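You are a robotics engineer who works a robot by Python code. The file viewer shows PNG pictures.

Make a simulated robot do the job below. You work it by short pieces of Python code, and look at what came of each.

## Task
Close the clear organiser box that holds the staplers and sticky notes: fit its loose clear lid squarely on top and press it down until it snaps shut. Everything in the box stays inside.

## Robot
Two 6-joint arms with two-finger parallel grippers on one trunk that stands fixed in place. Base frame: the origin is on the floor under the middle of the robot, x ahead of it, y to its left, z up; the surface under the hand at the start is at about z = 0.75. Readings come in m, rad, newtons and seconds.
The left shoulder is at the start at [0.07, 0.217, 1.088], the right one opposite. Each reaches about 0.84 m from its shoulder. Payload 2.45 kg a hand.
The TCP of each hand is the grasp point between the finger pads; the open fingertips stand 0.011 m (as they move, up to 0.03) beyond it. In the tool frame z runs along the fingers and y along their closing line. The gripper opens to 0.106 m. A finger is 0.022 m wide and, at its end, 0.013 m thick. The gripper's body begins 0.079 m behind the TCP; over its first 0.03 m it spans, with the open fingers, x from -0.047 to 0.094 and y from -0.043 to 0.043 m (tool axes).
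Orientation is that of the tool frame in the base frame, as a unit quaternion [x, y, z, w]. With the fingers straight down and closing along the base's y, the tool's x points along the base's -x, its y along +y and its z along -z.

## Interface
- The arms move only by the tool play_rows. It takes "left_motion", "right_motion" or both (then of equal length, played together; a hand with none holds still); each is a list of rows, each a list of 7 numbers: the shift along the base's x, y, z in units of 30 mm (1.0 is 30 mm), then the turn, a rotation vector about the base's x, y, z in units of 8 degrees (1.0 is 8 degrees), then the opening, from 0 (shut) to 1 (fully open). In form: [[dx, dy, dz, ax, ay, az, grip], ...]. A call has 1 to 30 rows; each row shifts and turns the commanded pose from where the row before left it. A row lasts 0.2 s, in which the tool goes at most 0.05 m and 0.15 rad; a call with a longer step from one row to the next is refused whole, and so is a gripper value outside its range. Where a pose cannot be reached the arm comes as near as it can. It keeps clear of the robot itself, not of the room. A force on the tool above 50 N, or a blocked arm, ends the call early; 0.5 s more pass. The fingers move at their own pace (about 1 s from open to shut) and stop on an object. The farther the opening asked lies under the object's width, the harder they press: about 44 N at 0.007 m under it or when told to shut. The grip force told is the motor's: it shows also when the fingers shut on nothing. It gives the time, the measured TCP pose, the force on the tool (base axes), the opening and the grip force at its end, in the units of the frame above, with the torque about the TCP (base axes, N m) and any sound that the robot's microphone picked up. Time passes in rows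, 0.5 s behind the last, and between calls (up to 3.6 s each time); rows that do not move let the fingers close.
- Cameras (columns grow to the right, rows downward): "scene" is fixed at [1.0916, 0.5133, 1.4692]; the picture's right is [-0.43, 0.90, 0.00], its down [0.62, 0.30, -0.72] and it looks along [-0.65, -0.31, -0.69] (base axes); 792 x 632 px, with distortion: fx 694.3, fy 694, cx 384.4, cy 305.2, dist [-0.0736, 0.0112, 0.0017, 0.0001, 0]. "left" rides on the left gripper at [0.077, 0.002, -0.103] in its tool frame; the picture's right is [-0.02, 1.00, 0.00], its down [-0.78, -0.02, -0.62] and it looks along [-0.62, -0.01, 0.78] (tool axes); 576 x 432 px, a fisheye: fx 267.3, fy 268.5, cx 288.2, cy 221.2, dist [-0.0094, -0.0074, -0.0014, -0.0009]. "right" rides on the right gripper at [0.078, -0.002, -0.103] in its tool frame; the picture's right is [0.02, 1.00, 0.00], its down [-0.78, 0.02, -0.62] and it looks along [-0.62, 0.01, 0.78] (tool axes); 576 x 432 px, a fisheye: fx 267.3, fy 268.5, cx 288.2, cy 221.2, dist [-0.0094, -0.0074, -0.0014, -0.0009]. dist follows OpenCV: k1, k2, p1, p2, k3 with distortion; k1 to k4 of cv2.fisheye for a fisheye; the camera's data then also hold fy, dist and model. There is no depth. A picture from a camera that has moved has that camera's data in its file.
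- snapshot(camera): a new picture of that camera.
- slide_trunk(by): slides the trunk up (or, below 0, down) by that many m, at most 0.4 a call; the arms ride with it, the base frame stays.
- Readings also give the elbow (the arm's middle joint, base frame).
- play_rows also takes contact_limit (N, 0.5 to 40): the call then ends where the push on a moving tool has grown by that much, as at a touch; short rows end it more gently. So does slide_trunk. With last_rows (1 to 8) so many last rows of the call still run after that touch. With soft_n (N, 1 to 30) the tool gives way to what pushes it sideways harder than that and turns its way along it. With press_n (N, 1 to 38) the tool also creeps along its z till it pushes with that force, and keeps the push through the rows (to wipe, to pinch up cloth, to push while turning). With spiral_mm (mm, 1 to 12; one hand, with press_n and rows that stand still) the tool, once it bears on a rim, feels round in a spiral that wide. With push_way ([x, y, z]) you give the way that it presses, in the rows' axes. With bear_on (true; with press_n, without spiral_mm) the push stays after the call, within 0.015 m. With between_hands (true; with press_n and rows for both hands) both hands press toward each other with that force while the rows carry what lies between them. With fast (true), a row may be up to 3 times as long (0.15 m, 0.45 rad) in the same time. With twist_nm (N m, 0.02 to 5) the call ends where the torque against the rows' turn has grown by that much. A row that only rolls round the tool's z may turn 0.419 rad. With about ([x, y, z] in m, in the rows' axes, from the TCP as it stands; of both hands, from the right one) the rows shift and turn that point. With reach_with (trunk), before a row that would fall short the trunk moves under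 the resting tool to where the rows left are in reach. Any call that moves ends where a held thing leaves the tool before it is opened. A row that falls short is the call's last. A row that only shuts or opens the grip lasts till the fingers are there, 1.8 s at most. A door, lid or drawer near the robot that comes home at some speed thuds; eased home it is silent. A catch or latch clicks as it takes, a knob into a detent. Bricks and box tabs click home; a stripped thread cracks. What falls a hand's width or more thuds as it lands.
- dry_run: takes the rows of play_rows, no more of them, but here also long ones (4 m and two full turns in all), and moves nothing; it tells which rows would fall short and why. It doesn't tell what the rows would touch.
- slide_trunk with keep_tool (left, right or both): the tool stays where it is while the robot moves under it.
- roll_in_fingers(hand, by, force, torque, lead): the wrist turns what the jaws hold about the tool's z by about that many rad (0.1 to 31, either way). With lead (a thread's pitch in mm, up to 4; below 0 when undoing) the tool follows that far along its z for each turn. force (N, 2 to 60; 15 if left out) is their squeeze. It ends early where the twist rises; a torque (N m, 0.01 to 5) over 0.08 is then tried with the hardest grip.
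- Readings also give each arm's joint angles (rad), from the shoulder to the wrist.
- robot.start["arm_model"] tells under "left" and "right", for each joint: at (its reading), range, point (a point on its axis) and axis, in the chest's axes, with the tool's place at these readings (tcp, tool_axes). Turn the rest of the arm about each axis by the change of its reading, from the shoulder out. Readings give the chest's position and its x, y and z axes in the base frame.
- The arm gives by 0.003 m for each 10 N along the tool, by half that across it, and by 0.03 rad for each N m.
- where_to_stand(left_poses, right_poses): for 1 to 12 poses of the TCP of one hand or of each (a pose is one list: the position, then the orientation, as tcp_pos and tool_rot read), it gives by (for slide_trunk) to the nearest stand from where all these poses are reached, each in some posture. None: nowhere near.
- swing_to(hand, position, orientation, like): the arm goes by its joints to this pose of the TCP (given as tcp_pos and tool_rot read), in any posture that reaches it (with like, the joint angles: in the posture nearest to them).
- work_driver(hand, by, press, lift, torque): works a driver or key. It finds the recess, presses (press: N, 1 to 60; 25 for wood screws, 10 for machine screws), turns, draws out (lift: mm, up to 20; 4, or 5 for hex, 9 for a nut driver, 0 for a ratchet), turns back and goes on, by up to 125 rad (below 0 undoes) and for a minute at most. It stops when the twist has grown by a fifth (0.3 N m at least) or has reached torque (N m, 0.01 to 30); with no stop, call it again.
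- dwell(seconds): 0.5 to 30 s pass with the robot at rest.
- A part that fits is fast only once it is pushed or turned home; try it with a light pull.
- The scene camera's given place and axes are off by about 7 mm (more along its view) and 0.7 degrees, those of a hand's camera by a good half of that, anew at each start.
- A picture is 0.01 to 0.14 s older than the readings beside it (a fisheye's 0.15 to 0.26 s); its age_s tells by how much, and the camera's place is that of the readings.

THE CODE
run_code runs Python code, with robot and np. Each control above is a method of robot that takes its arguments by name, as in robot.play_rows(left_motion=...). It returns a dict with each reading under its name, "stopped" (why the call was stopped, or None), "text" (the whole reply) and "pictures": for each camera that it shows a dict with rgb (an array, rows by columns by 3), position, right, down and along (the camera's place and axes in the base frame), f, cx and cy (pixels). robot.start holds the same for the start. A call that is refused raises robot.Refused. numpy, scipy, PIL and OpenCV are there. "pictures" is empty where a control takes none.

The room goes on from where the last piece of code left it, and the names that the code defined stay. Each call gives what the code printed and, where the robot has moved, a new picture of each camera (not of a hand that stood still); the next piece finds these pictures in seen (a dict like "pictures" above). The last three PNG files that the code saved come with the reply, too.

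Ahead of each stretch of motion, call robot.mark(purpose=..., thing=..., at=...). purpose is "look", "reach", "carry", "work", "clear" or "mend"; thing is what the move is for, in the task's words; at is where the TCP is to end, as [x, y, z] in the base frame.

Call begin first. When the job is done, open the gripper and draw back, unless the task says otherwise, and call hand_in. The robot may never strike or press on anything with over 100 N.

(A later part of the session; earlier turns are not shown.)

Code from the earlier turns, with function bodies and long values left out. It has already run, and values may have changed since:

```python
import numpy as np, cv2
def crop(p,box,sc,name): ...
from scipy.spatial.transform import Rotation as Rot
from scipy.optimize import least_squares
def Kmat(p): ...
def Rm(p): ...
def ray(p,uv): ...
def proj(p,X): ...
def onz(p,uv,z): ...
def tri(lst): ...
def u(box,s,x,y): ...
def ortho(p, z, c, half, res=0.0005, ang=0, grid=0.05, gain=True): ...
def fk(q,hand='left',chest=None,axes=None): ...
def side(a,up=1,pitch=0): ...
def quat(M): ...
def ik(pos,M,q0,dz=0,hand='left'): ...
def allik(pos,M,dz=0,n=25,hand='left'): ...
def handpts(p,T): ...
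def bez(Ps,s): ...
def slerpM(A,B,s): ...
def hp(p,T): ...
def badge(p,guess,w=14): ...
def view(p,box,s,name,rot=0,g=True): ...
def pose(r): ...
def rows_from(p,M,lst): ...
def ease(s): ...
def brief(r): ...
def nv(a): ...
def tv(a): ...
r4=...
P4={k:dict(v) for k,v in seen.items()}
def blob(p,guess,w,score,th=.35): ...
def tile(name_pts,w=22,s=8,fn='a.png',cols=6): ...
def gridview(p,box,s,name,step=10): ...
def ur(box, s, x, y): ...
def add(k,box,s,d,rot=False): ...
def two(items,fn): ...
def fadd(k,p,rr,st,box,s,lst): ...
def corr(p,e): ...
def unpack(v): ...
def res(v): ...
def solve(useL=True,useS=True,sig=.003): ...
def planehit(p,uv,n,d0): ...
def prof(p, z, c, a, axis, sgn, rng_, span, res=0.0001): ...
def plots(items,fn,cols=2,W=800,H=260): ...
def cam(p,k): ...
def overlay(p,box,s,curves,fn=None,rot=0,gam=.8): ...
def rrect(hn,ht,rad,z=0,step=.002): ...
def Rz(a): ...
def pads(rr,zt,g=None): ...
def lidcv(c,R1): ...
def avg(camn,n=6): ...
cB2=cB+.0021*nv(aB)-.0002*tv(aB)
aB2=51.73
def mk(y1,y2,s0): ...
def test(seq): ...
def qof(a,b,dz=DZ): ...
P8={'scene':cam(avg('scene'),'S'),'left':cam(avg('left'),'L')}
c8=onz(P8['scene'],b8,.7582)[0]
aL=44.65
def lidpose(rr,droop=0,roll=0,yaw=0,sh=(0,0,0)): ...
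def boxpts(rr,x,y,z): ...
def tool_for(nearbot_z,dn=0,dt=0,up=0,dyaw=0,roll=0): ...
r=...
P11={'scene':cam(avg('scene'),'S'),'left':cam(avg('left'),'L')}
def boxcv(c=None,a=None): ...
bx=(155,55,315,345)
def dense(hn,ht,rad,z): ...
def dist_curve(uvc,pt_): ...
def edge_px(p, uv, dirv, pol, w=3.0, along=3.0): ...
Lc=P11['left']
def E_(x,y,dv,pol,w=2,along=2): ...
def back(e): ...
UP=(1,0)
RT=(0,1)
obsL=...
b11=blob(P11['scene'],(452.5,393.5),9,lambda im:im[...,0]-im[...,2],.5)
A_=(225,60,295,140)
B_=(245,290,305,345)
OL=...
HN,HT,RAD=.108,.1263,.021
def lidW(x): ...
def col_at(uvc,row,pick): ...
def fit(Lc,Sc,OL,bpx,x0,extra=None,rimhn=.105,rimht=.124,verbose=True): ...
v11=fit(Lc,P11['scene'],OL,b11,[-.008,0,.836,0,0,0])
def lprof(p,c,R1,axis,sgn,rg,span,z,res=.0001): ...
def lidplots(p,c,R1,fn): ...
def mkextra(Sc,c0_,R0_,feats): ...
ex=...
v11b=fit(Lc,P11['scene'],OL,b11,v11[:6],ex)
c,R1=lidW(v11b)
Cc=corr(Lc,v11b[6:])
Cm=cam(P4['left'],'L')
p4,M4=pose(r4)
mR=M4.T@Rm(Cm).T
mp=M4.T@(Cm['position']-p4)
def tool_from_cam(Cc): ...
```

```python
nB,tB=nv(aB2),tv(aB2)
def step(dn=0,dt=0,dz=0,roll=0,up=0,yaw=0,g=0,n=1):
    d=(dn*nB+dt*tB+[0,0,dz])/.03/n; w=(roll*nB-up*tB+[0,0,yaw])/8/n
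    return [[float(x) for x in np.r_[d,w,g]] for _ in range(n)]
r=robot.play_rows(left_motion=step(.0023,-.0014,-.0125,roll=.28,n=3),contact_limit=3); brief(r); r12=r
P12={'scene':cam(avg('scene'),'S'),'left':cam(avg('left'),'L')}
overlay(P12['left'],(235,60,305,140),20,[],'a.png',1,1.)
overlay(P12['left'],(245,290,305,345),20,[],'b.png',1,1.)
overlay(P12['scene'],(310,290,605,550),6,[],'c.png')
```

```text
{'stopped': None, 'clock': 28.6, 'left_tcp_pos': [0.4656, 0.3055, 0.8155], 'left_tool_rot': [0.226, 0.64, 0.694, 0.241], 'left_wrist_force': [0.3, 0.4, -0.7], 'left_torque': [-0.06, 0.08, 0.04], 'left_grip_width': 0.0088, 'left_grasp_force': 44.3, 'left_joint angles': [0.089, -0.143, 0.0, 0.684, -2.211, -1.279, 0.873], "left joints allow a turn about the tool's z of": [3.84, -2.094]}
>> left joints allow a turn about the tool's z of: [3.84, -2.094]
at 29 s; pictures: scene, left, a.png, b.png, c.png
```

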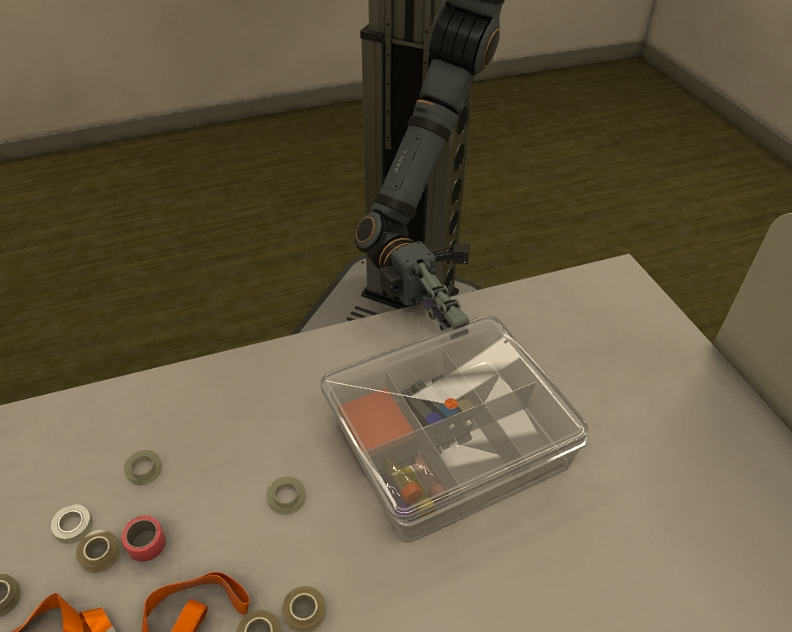

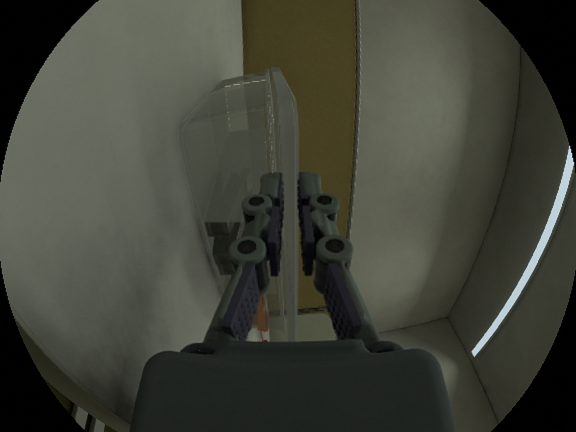

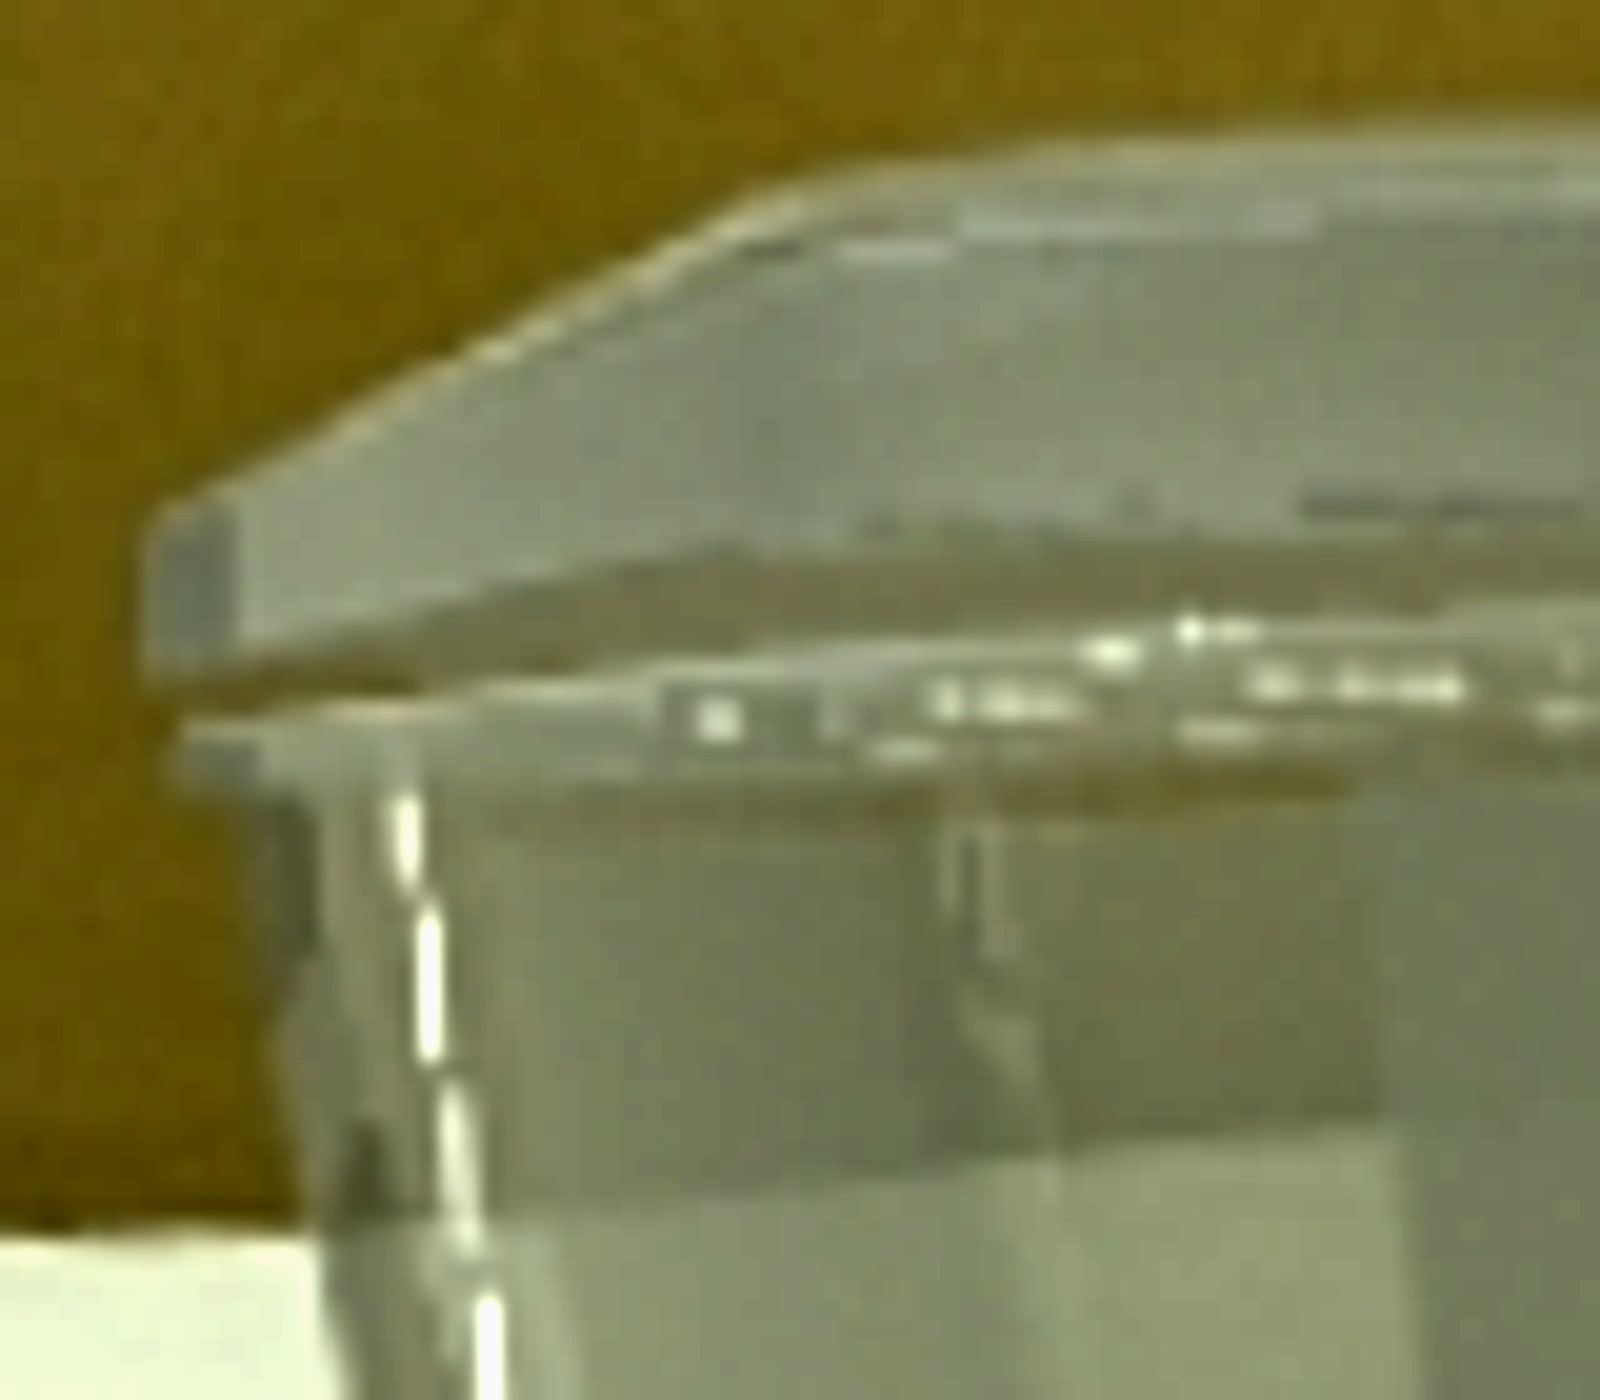

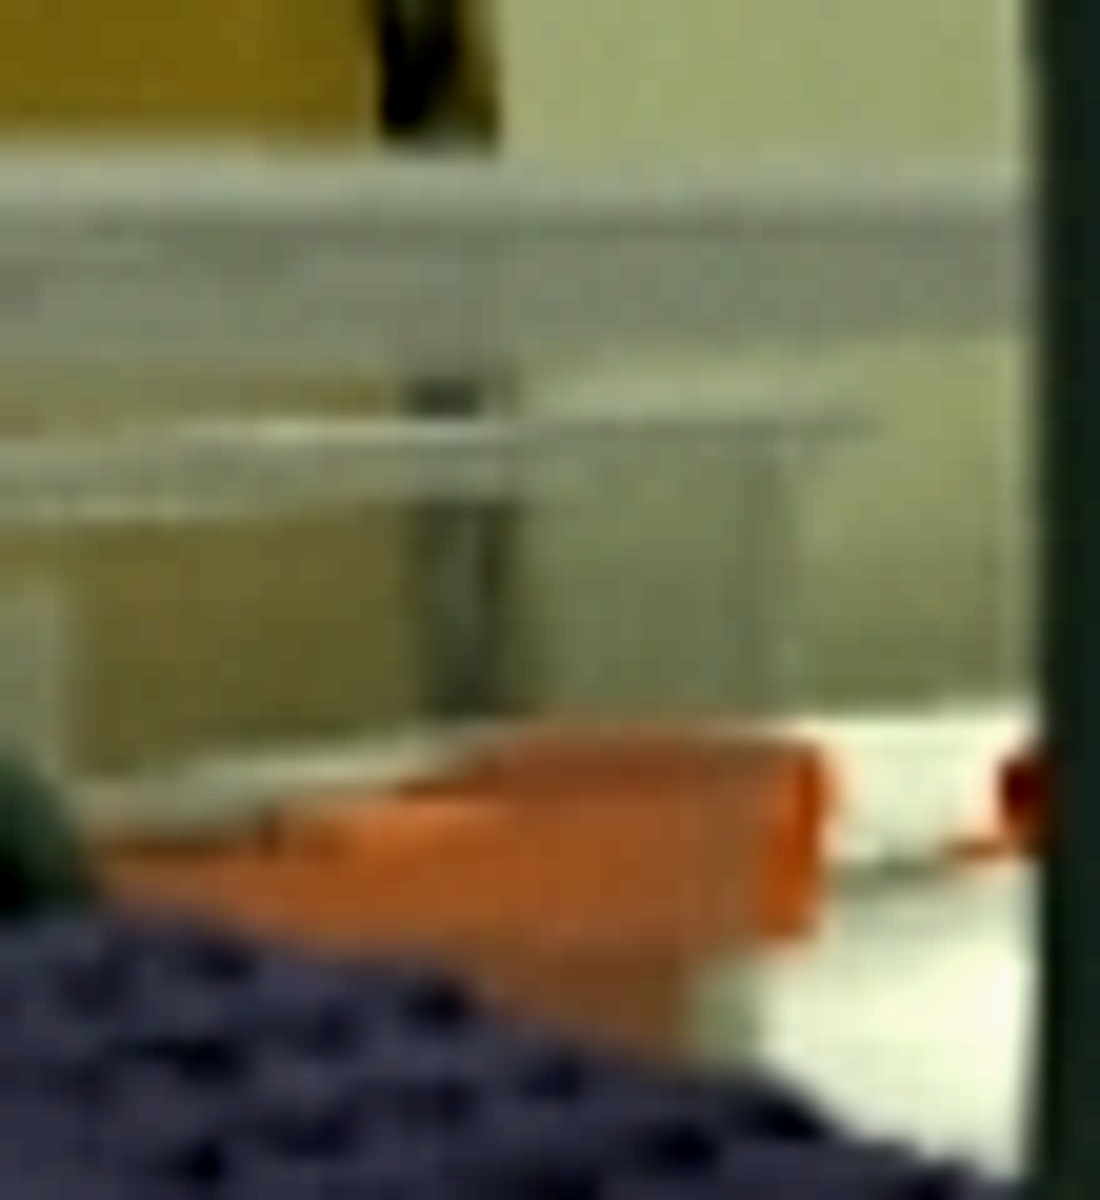

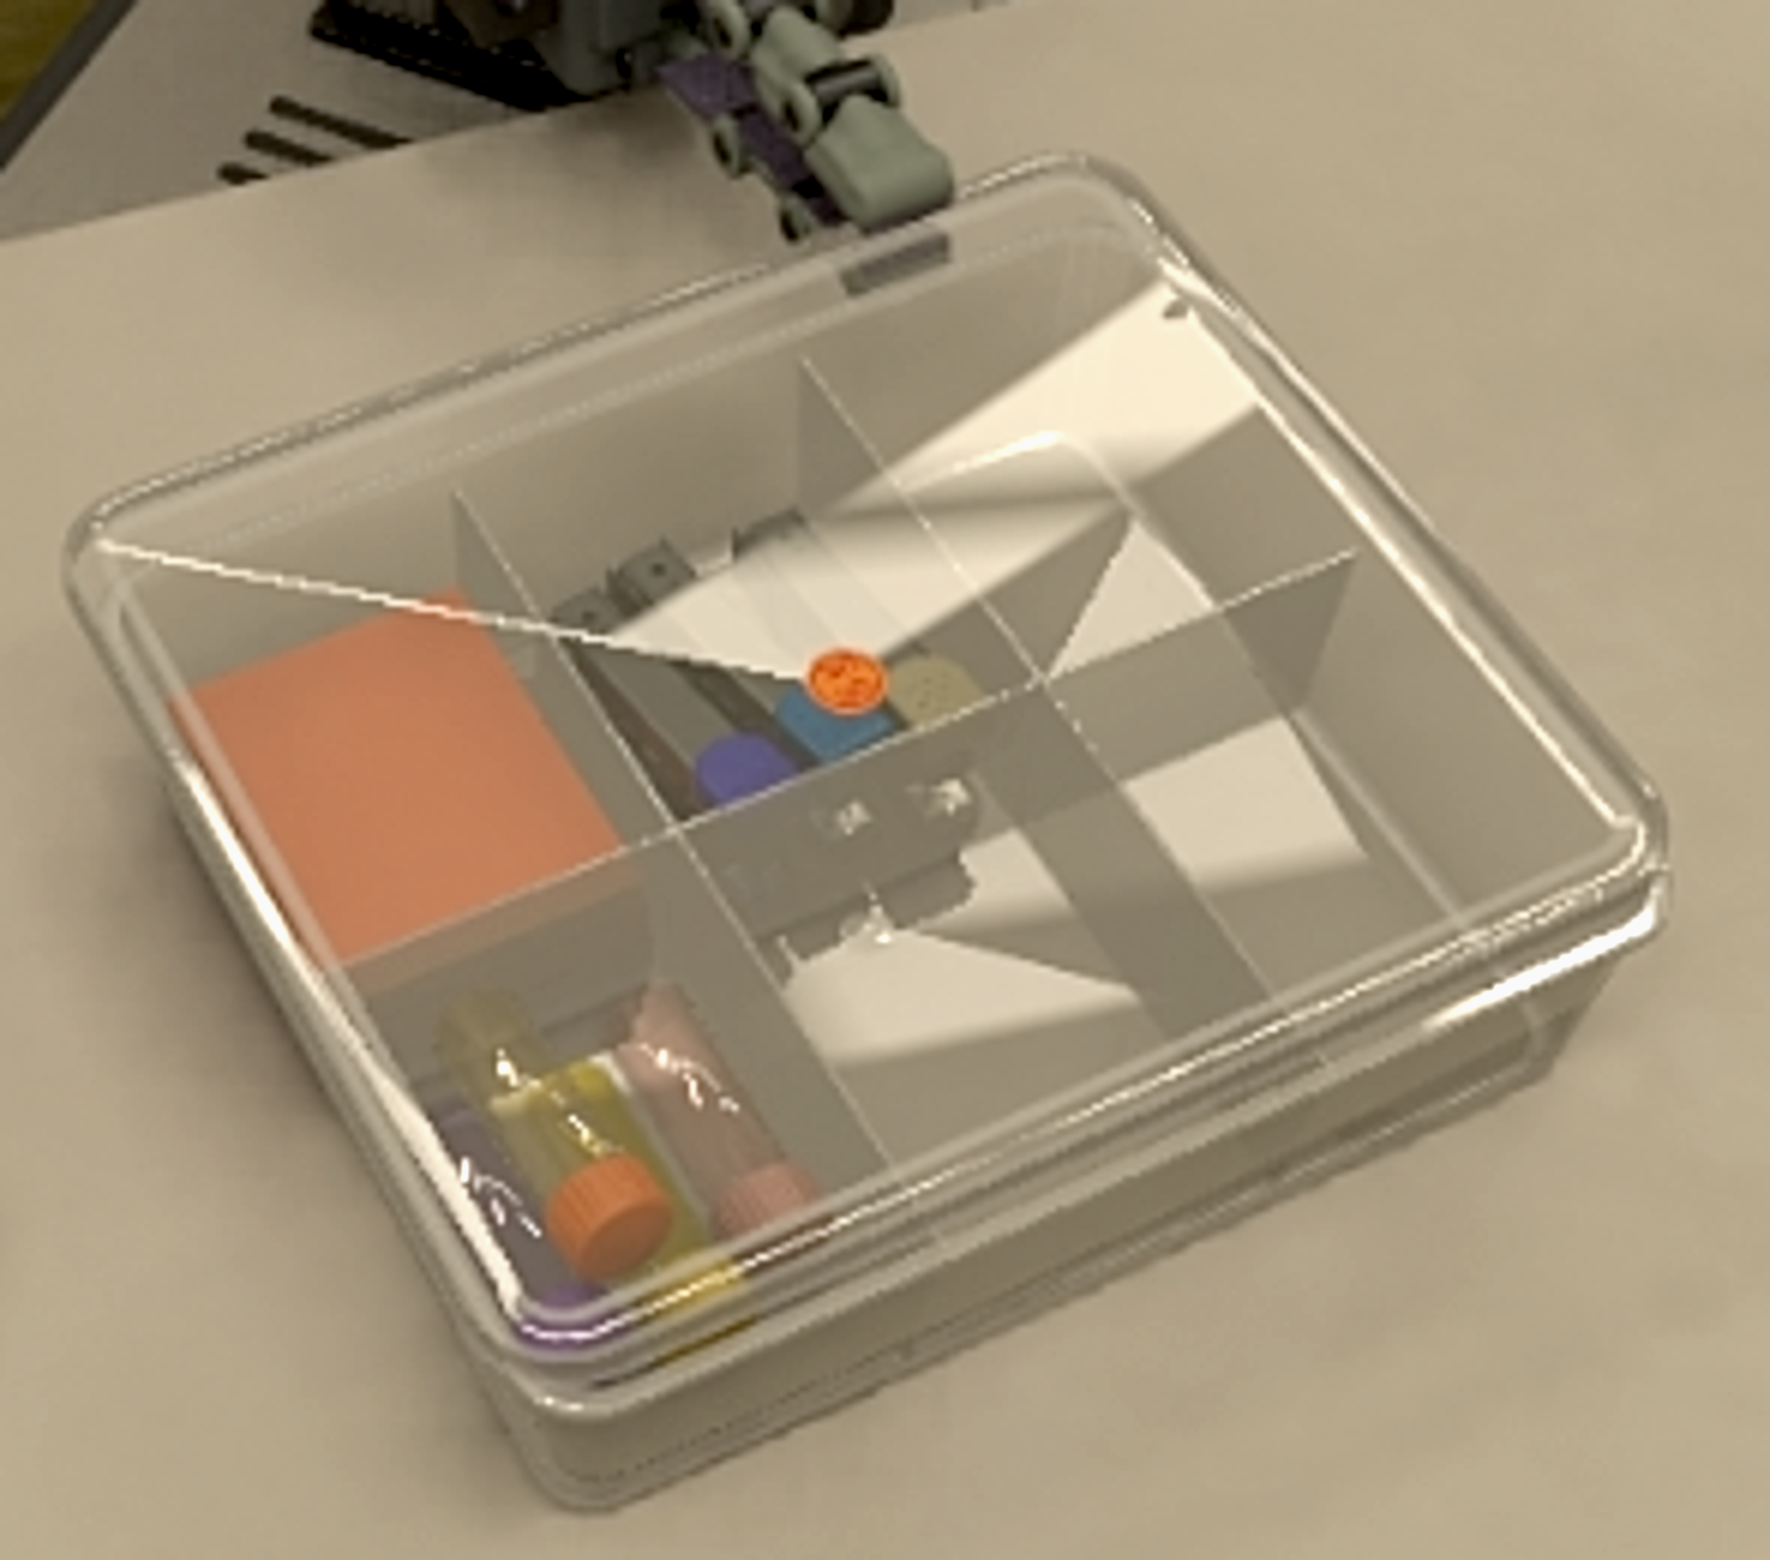

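```python
A2=(235,60,305,140)
OL2=dict(OL); OL2.update(rimL=ur(A2,20,178,760),rimR=ur(B_,20,875,410),rimfartop=[ur(A2,20,1100,642),ur(A2,20,600,676),ur(B_,20,780,372)],rimneartop=[])
b12=blob(P12['scene'],(450.7,403),8,lambda im:im[...,0]-im[...,2],.6); print(b12)
v12=fit(P12['left'],P12['scene'],OL2,b12,[-.007,0,.8215,0,0,0])
c,R1=lidW(np.r_[v12[:5],0])
plots(lidplots(P12['scene'],c,R1,None),'a.png')
```

```text
[450.7241 402.8341]
lid [-0.0078 -0.0008  0.82    0.5294 -0.1715  0.2163] sd [0.0004 0.0003 0.0004 0.1442 0.2075 0.2414] 
cam [-0.0001  0.0001 -0.0008  0.0014 -0.0021  0.0003] 
res [ 0.3 -1.2  0.8 -0.4 -0.3 -0.2 -0.3 -1.7 -0.7  1.9  0.3  0.2 -0.4  0.
 -0.4  2.2 -0.1  0.2 -0.1  0.2  0.3 -0.3 -0.1  0.1 -0.5  0.4 -0.5  0.1
  0.4]
at 29 s; pictures: a.png
```

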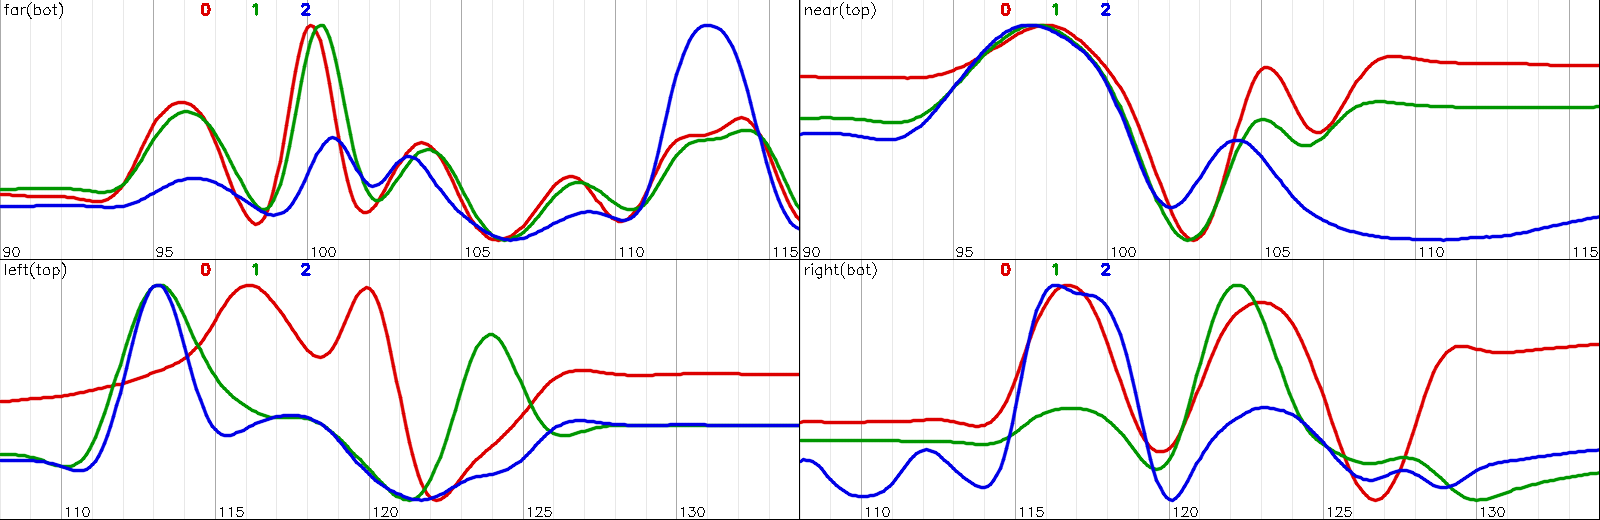

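```python
r=robot.play_rows(left_motion=step(.0005,.0004,-.0066,roll=-.2,n=3)+step(n=2),contact_limit=2.5); brief(r); r13=r
P13={'scene':cam(avg('scene'),'S'),'left':cam(avg('left'),'L')}
overlay(P13['left'],(235,60,305,140),20,[],'a.png',1,1.)
overlay(P13['left'],(215,55,315,345),6,[],'b.png',1,1.)
overlay(P13['scene'],(310,290,605,550),6,[],'c.png')
```

```text
{'stopped': None, 'clock': 29.9, 'left_tcp_pos': [0.4654, 0.3074, 0.8104], 'left_tool_rot': [0.222, 0.638, 0.696, 0.243], 'left_wrist_force': [-0.4, -0.5, 0.9], 'left_mean force': [0.25, -0.46, 0.49], 'left_torque': [0.24, -0.11, -0.11], 'left_grip_width': 0.0088, 'left_grasp_force': 43.4, 'left_joint angles': [0.131, -0.136, 0.0, 0.597, -2.217, -1.312, 0.918], "left joints allow a turn about the tool's z of": [3.84, -2.094]}
>> left joints allow a turn about the tool's z of: [3.84, -2.094]
at 30 s; pictures: scene, left, a.png, b.png, c.png
```

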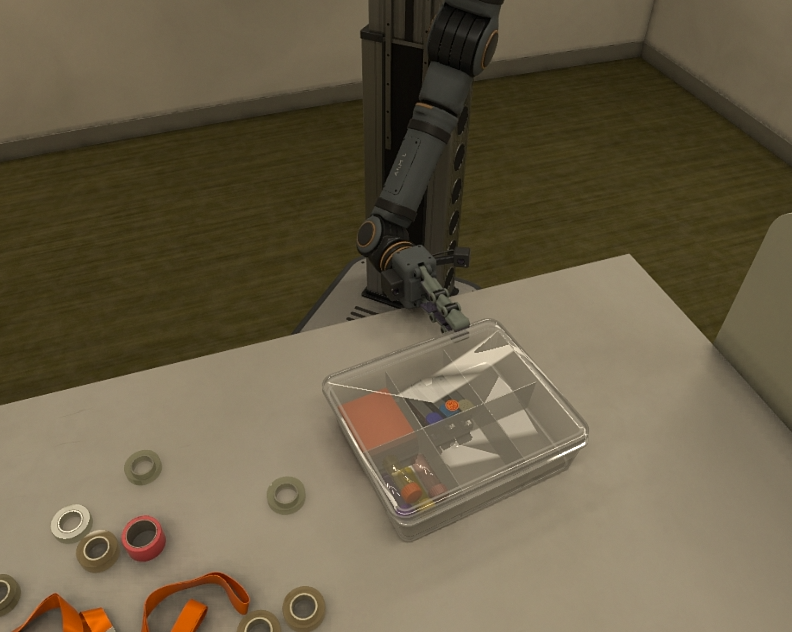

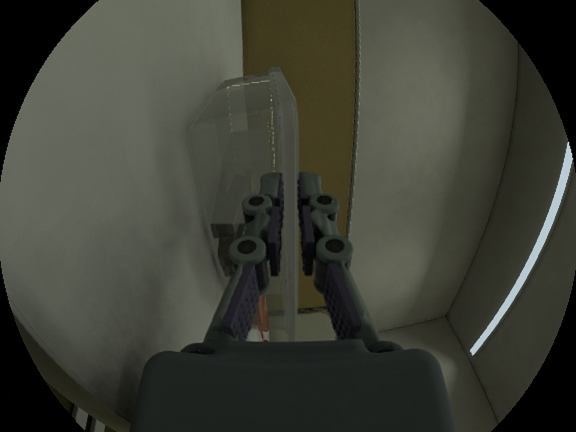

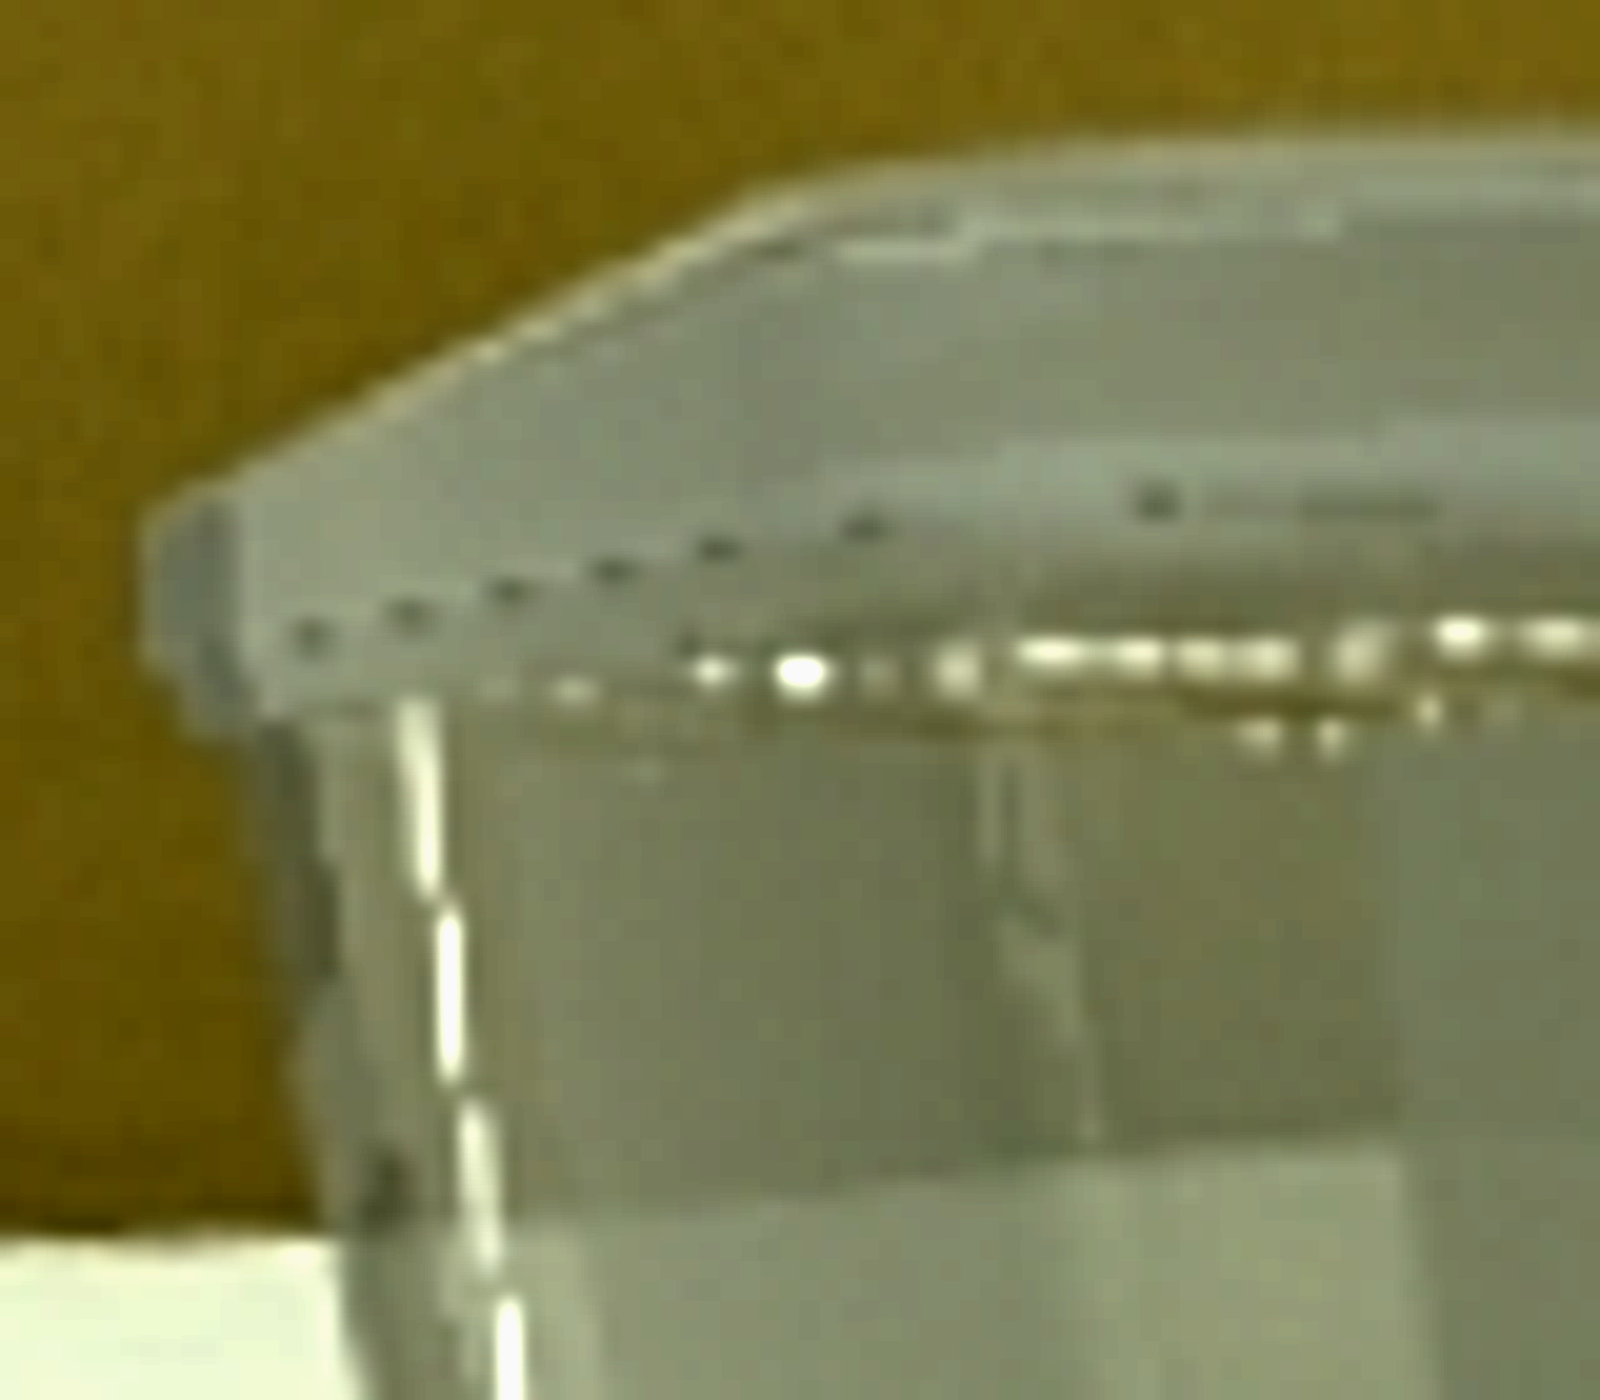

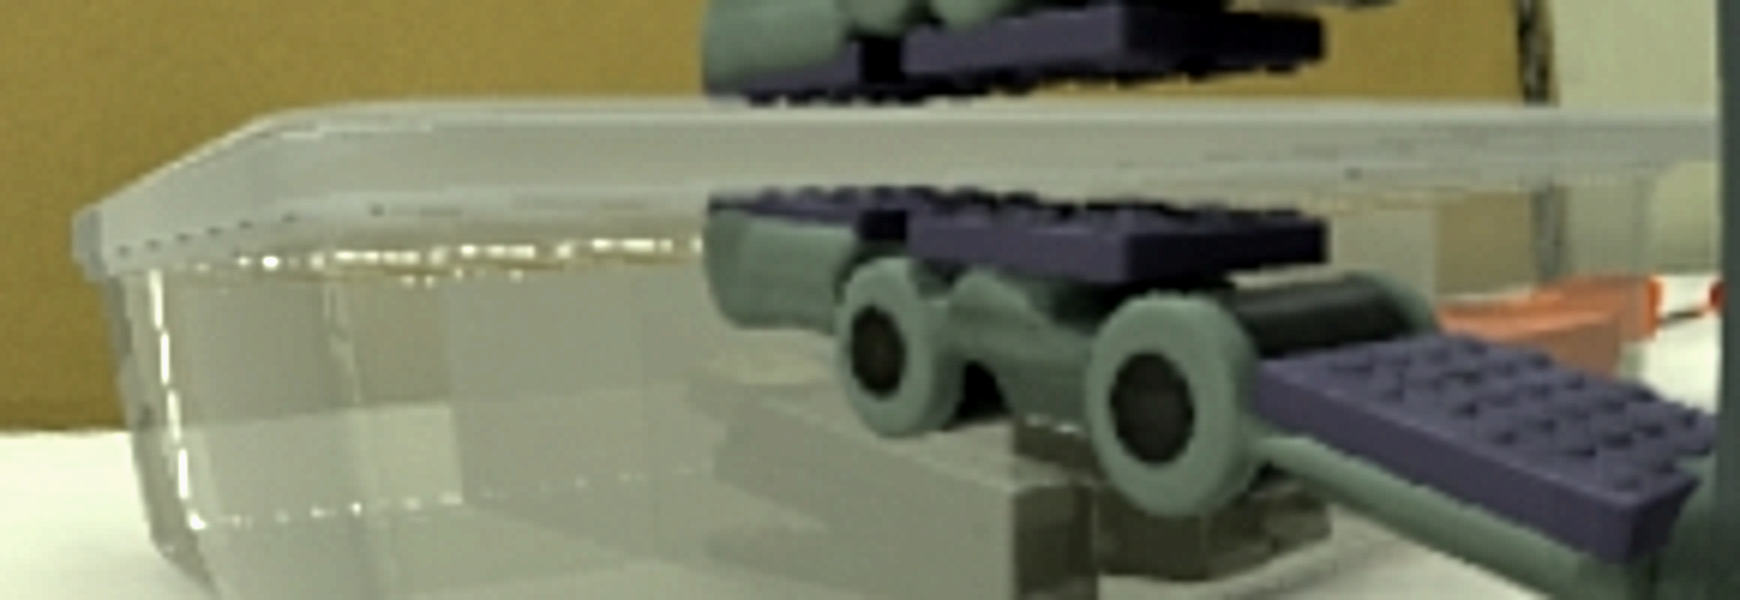

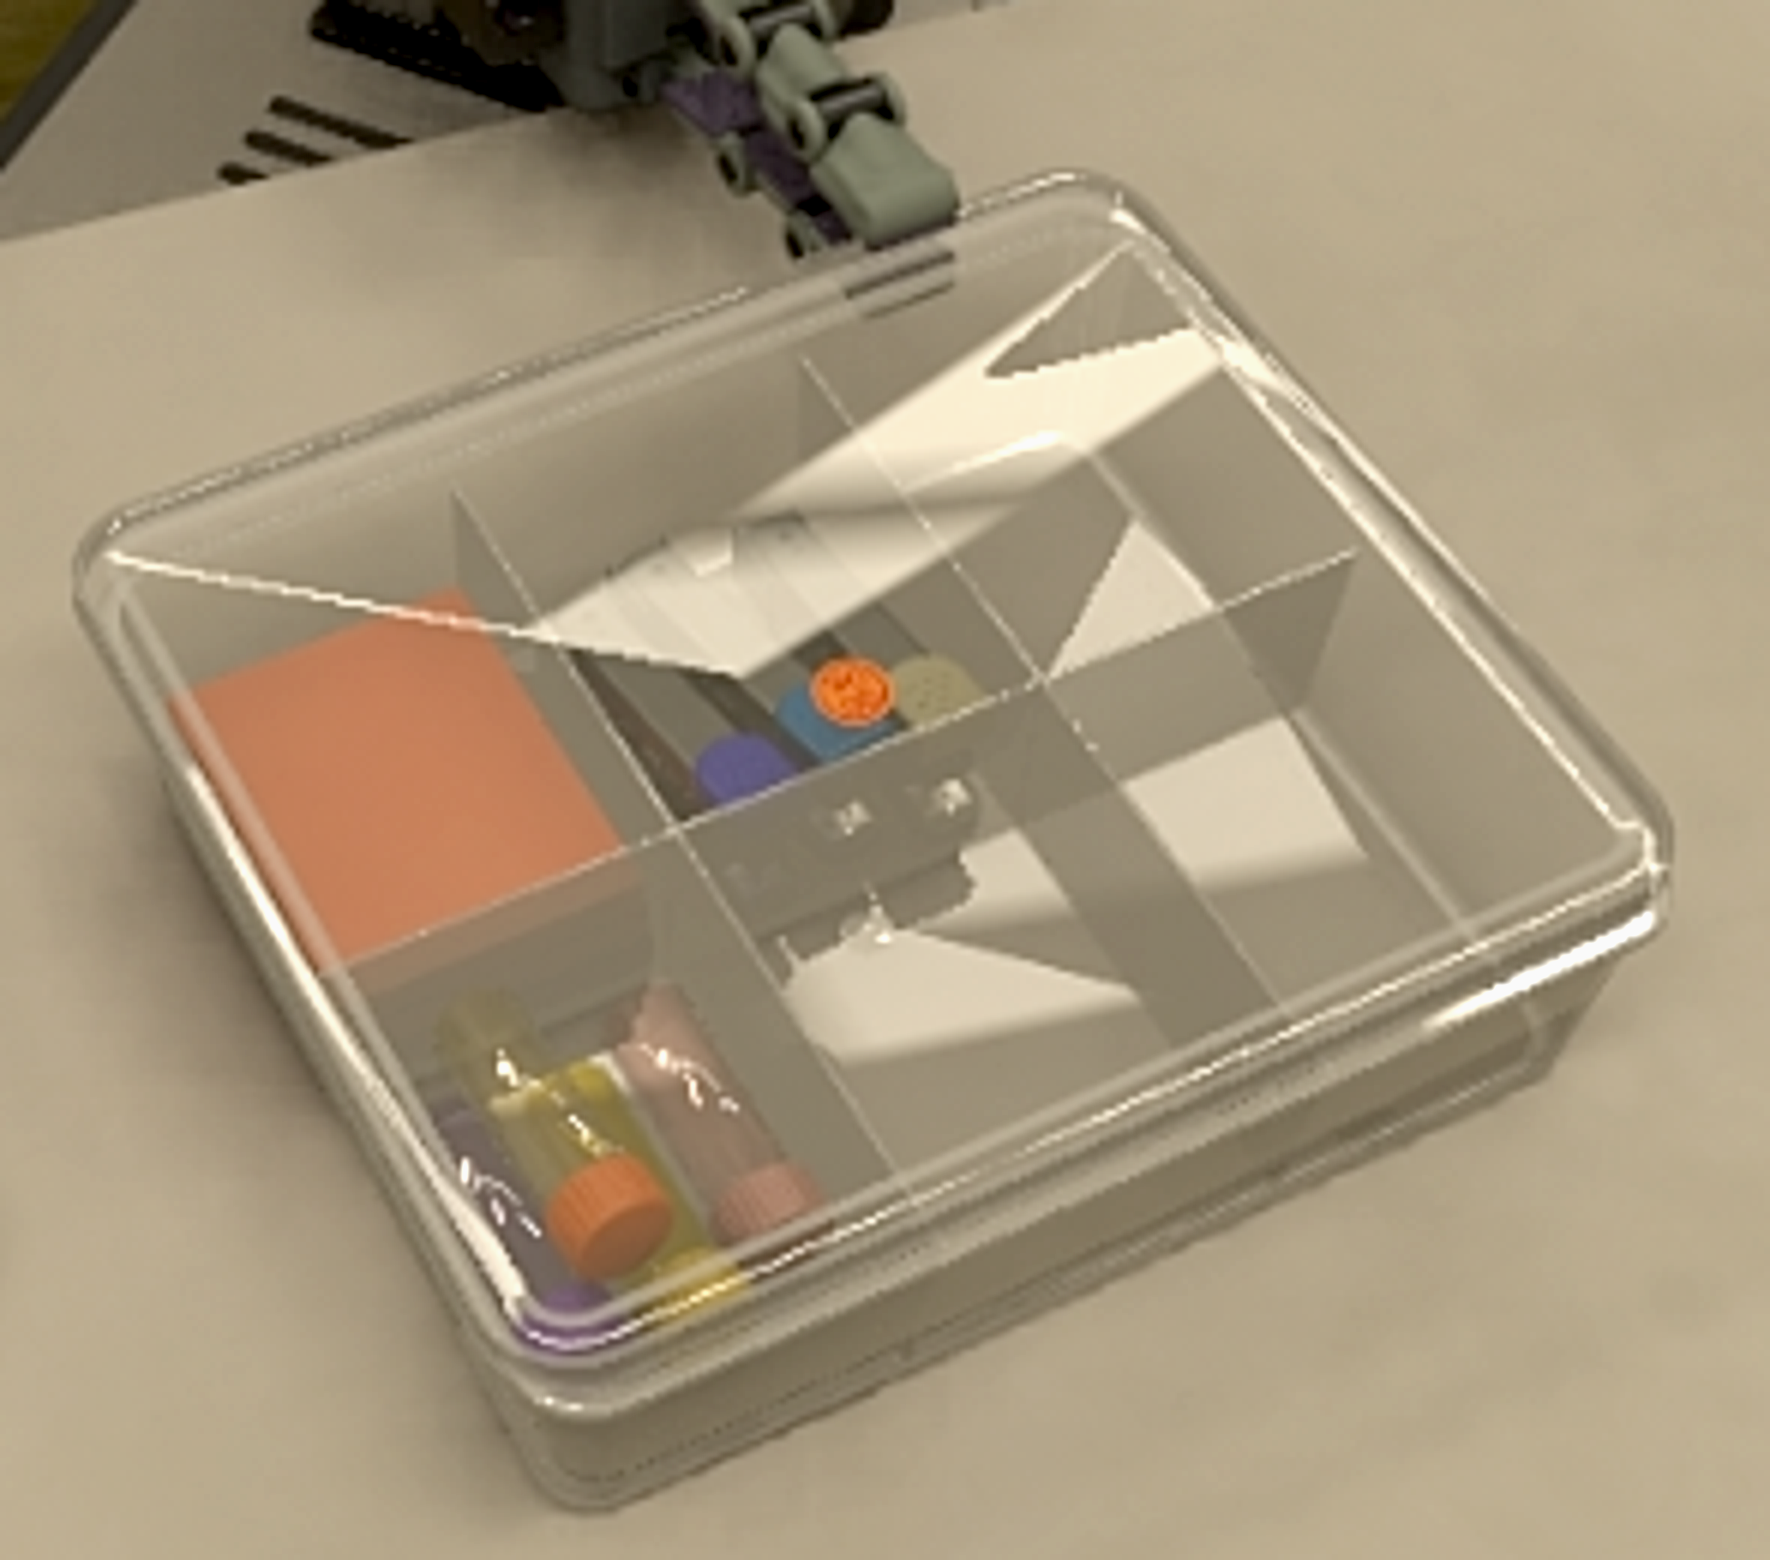

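```python
G=.075
r=robot.play_rows(left_motion=step(g=G)+step(0,0,-.0016,g=G,n=2)+step(g=G,n=2),contact_limit=3); brief(r); r14=r
print(pose(r)[1][:,2])
P14={'scene':cam(avg('scene'),'S'),'left':cam(avg('left'),'L')}
overlay(P14['left'],(235,60,305,140),20,[],'a.png',1,1.)
overlay(P14['left'],(215,55,315,345),6,[],'b.png',1,1.)
overlay(P14['scene'],(310,290,605,550),6,[],'c.png')
```

```text
{'stopped': None, 'clock': 31.3, 'left_tcp_pos': [0.4664, 0.3074, 0.8069], 'left_tool_rot': [0.222, 0.641, 0.693, 0.243], 'left_wrist_force': [1.1, 0.7, 0.2], 'left_mean force': [-0.35, -0.15, -0.44], 'left_torque': [0.02, -0.06, 0.0], 'left_grip_width': 0.0093, 'left_grasp_force': 28.5, 'left_joint angles': [0.134, -0.136, 0.0, 0.588, -2.21, -1.307, 0.922], "left joints allow a turn about the tool's z of": [3.84, -2.094]}
>> left joints allow a turn about the tool's z of: [3.84, -2.094]
[0.6196 0.781  0.0792]
at 31 s; pictures: scene, a.png, b.png, c.png
```

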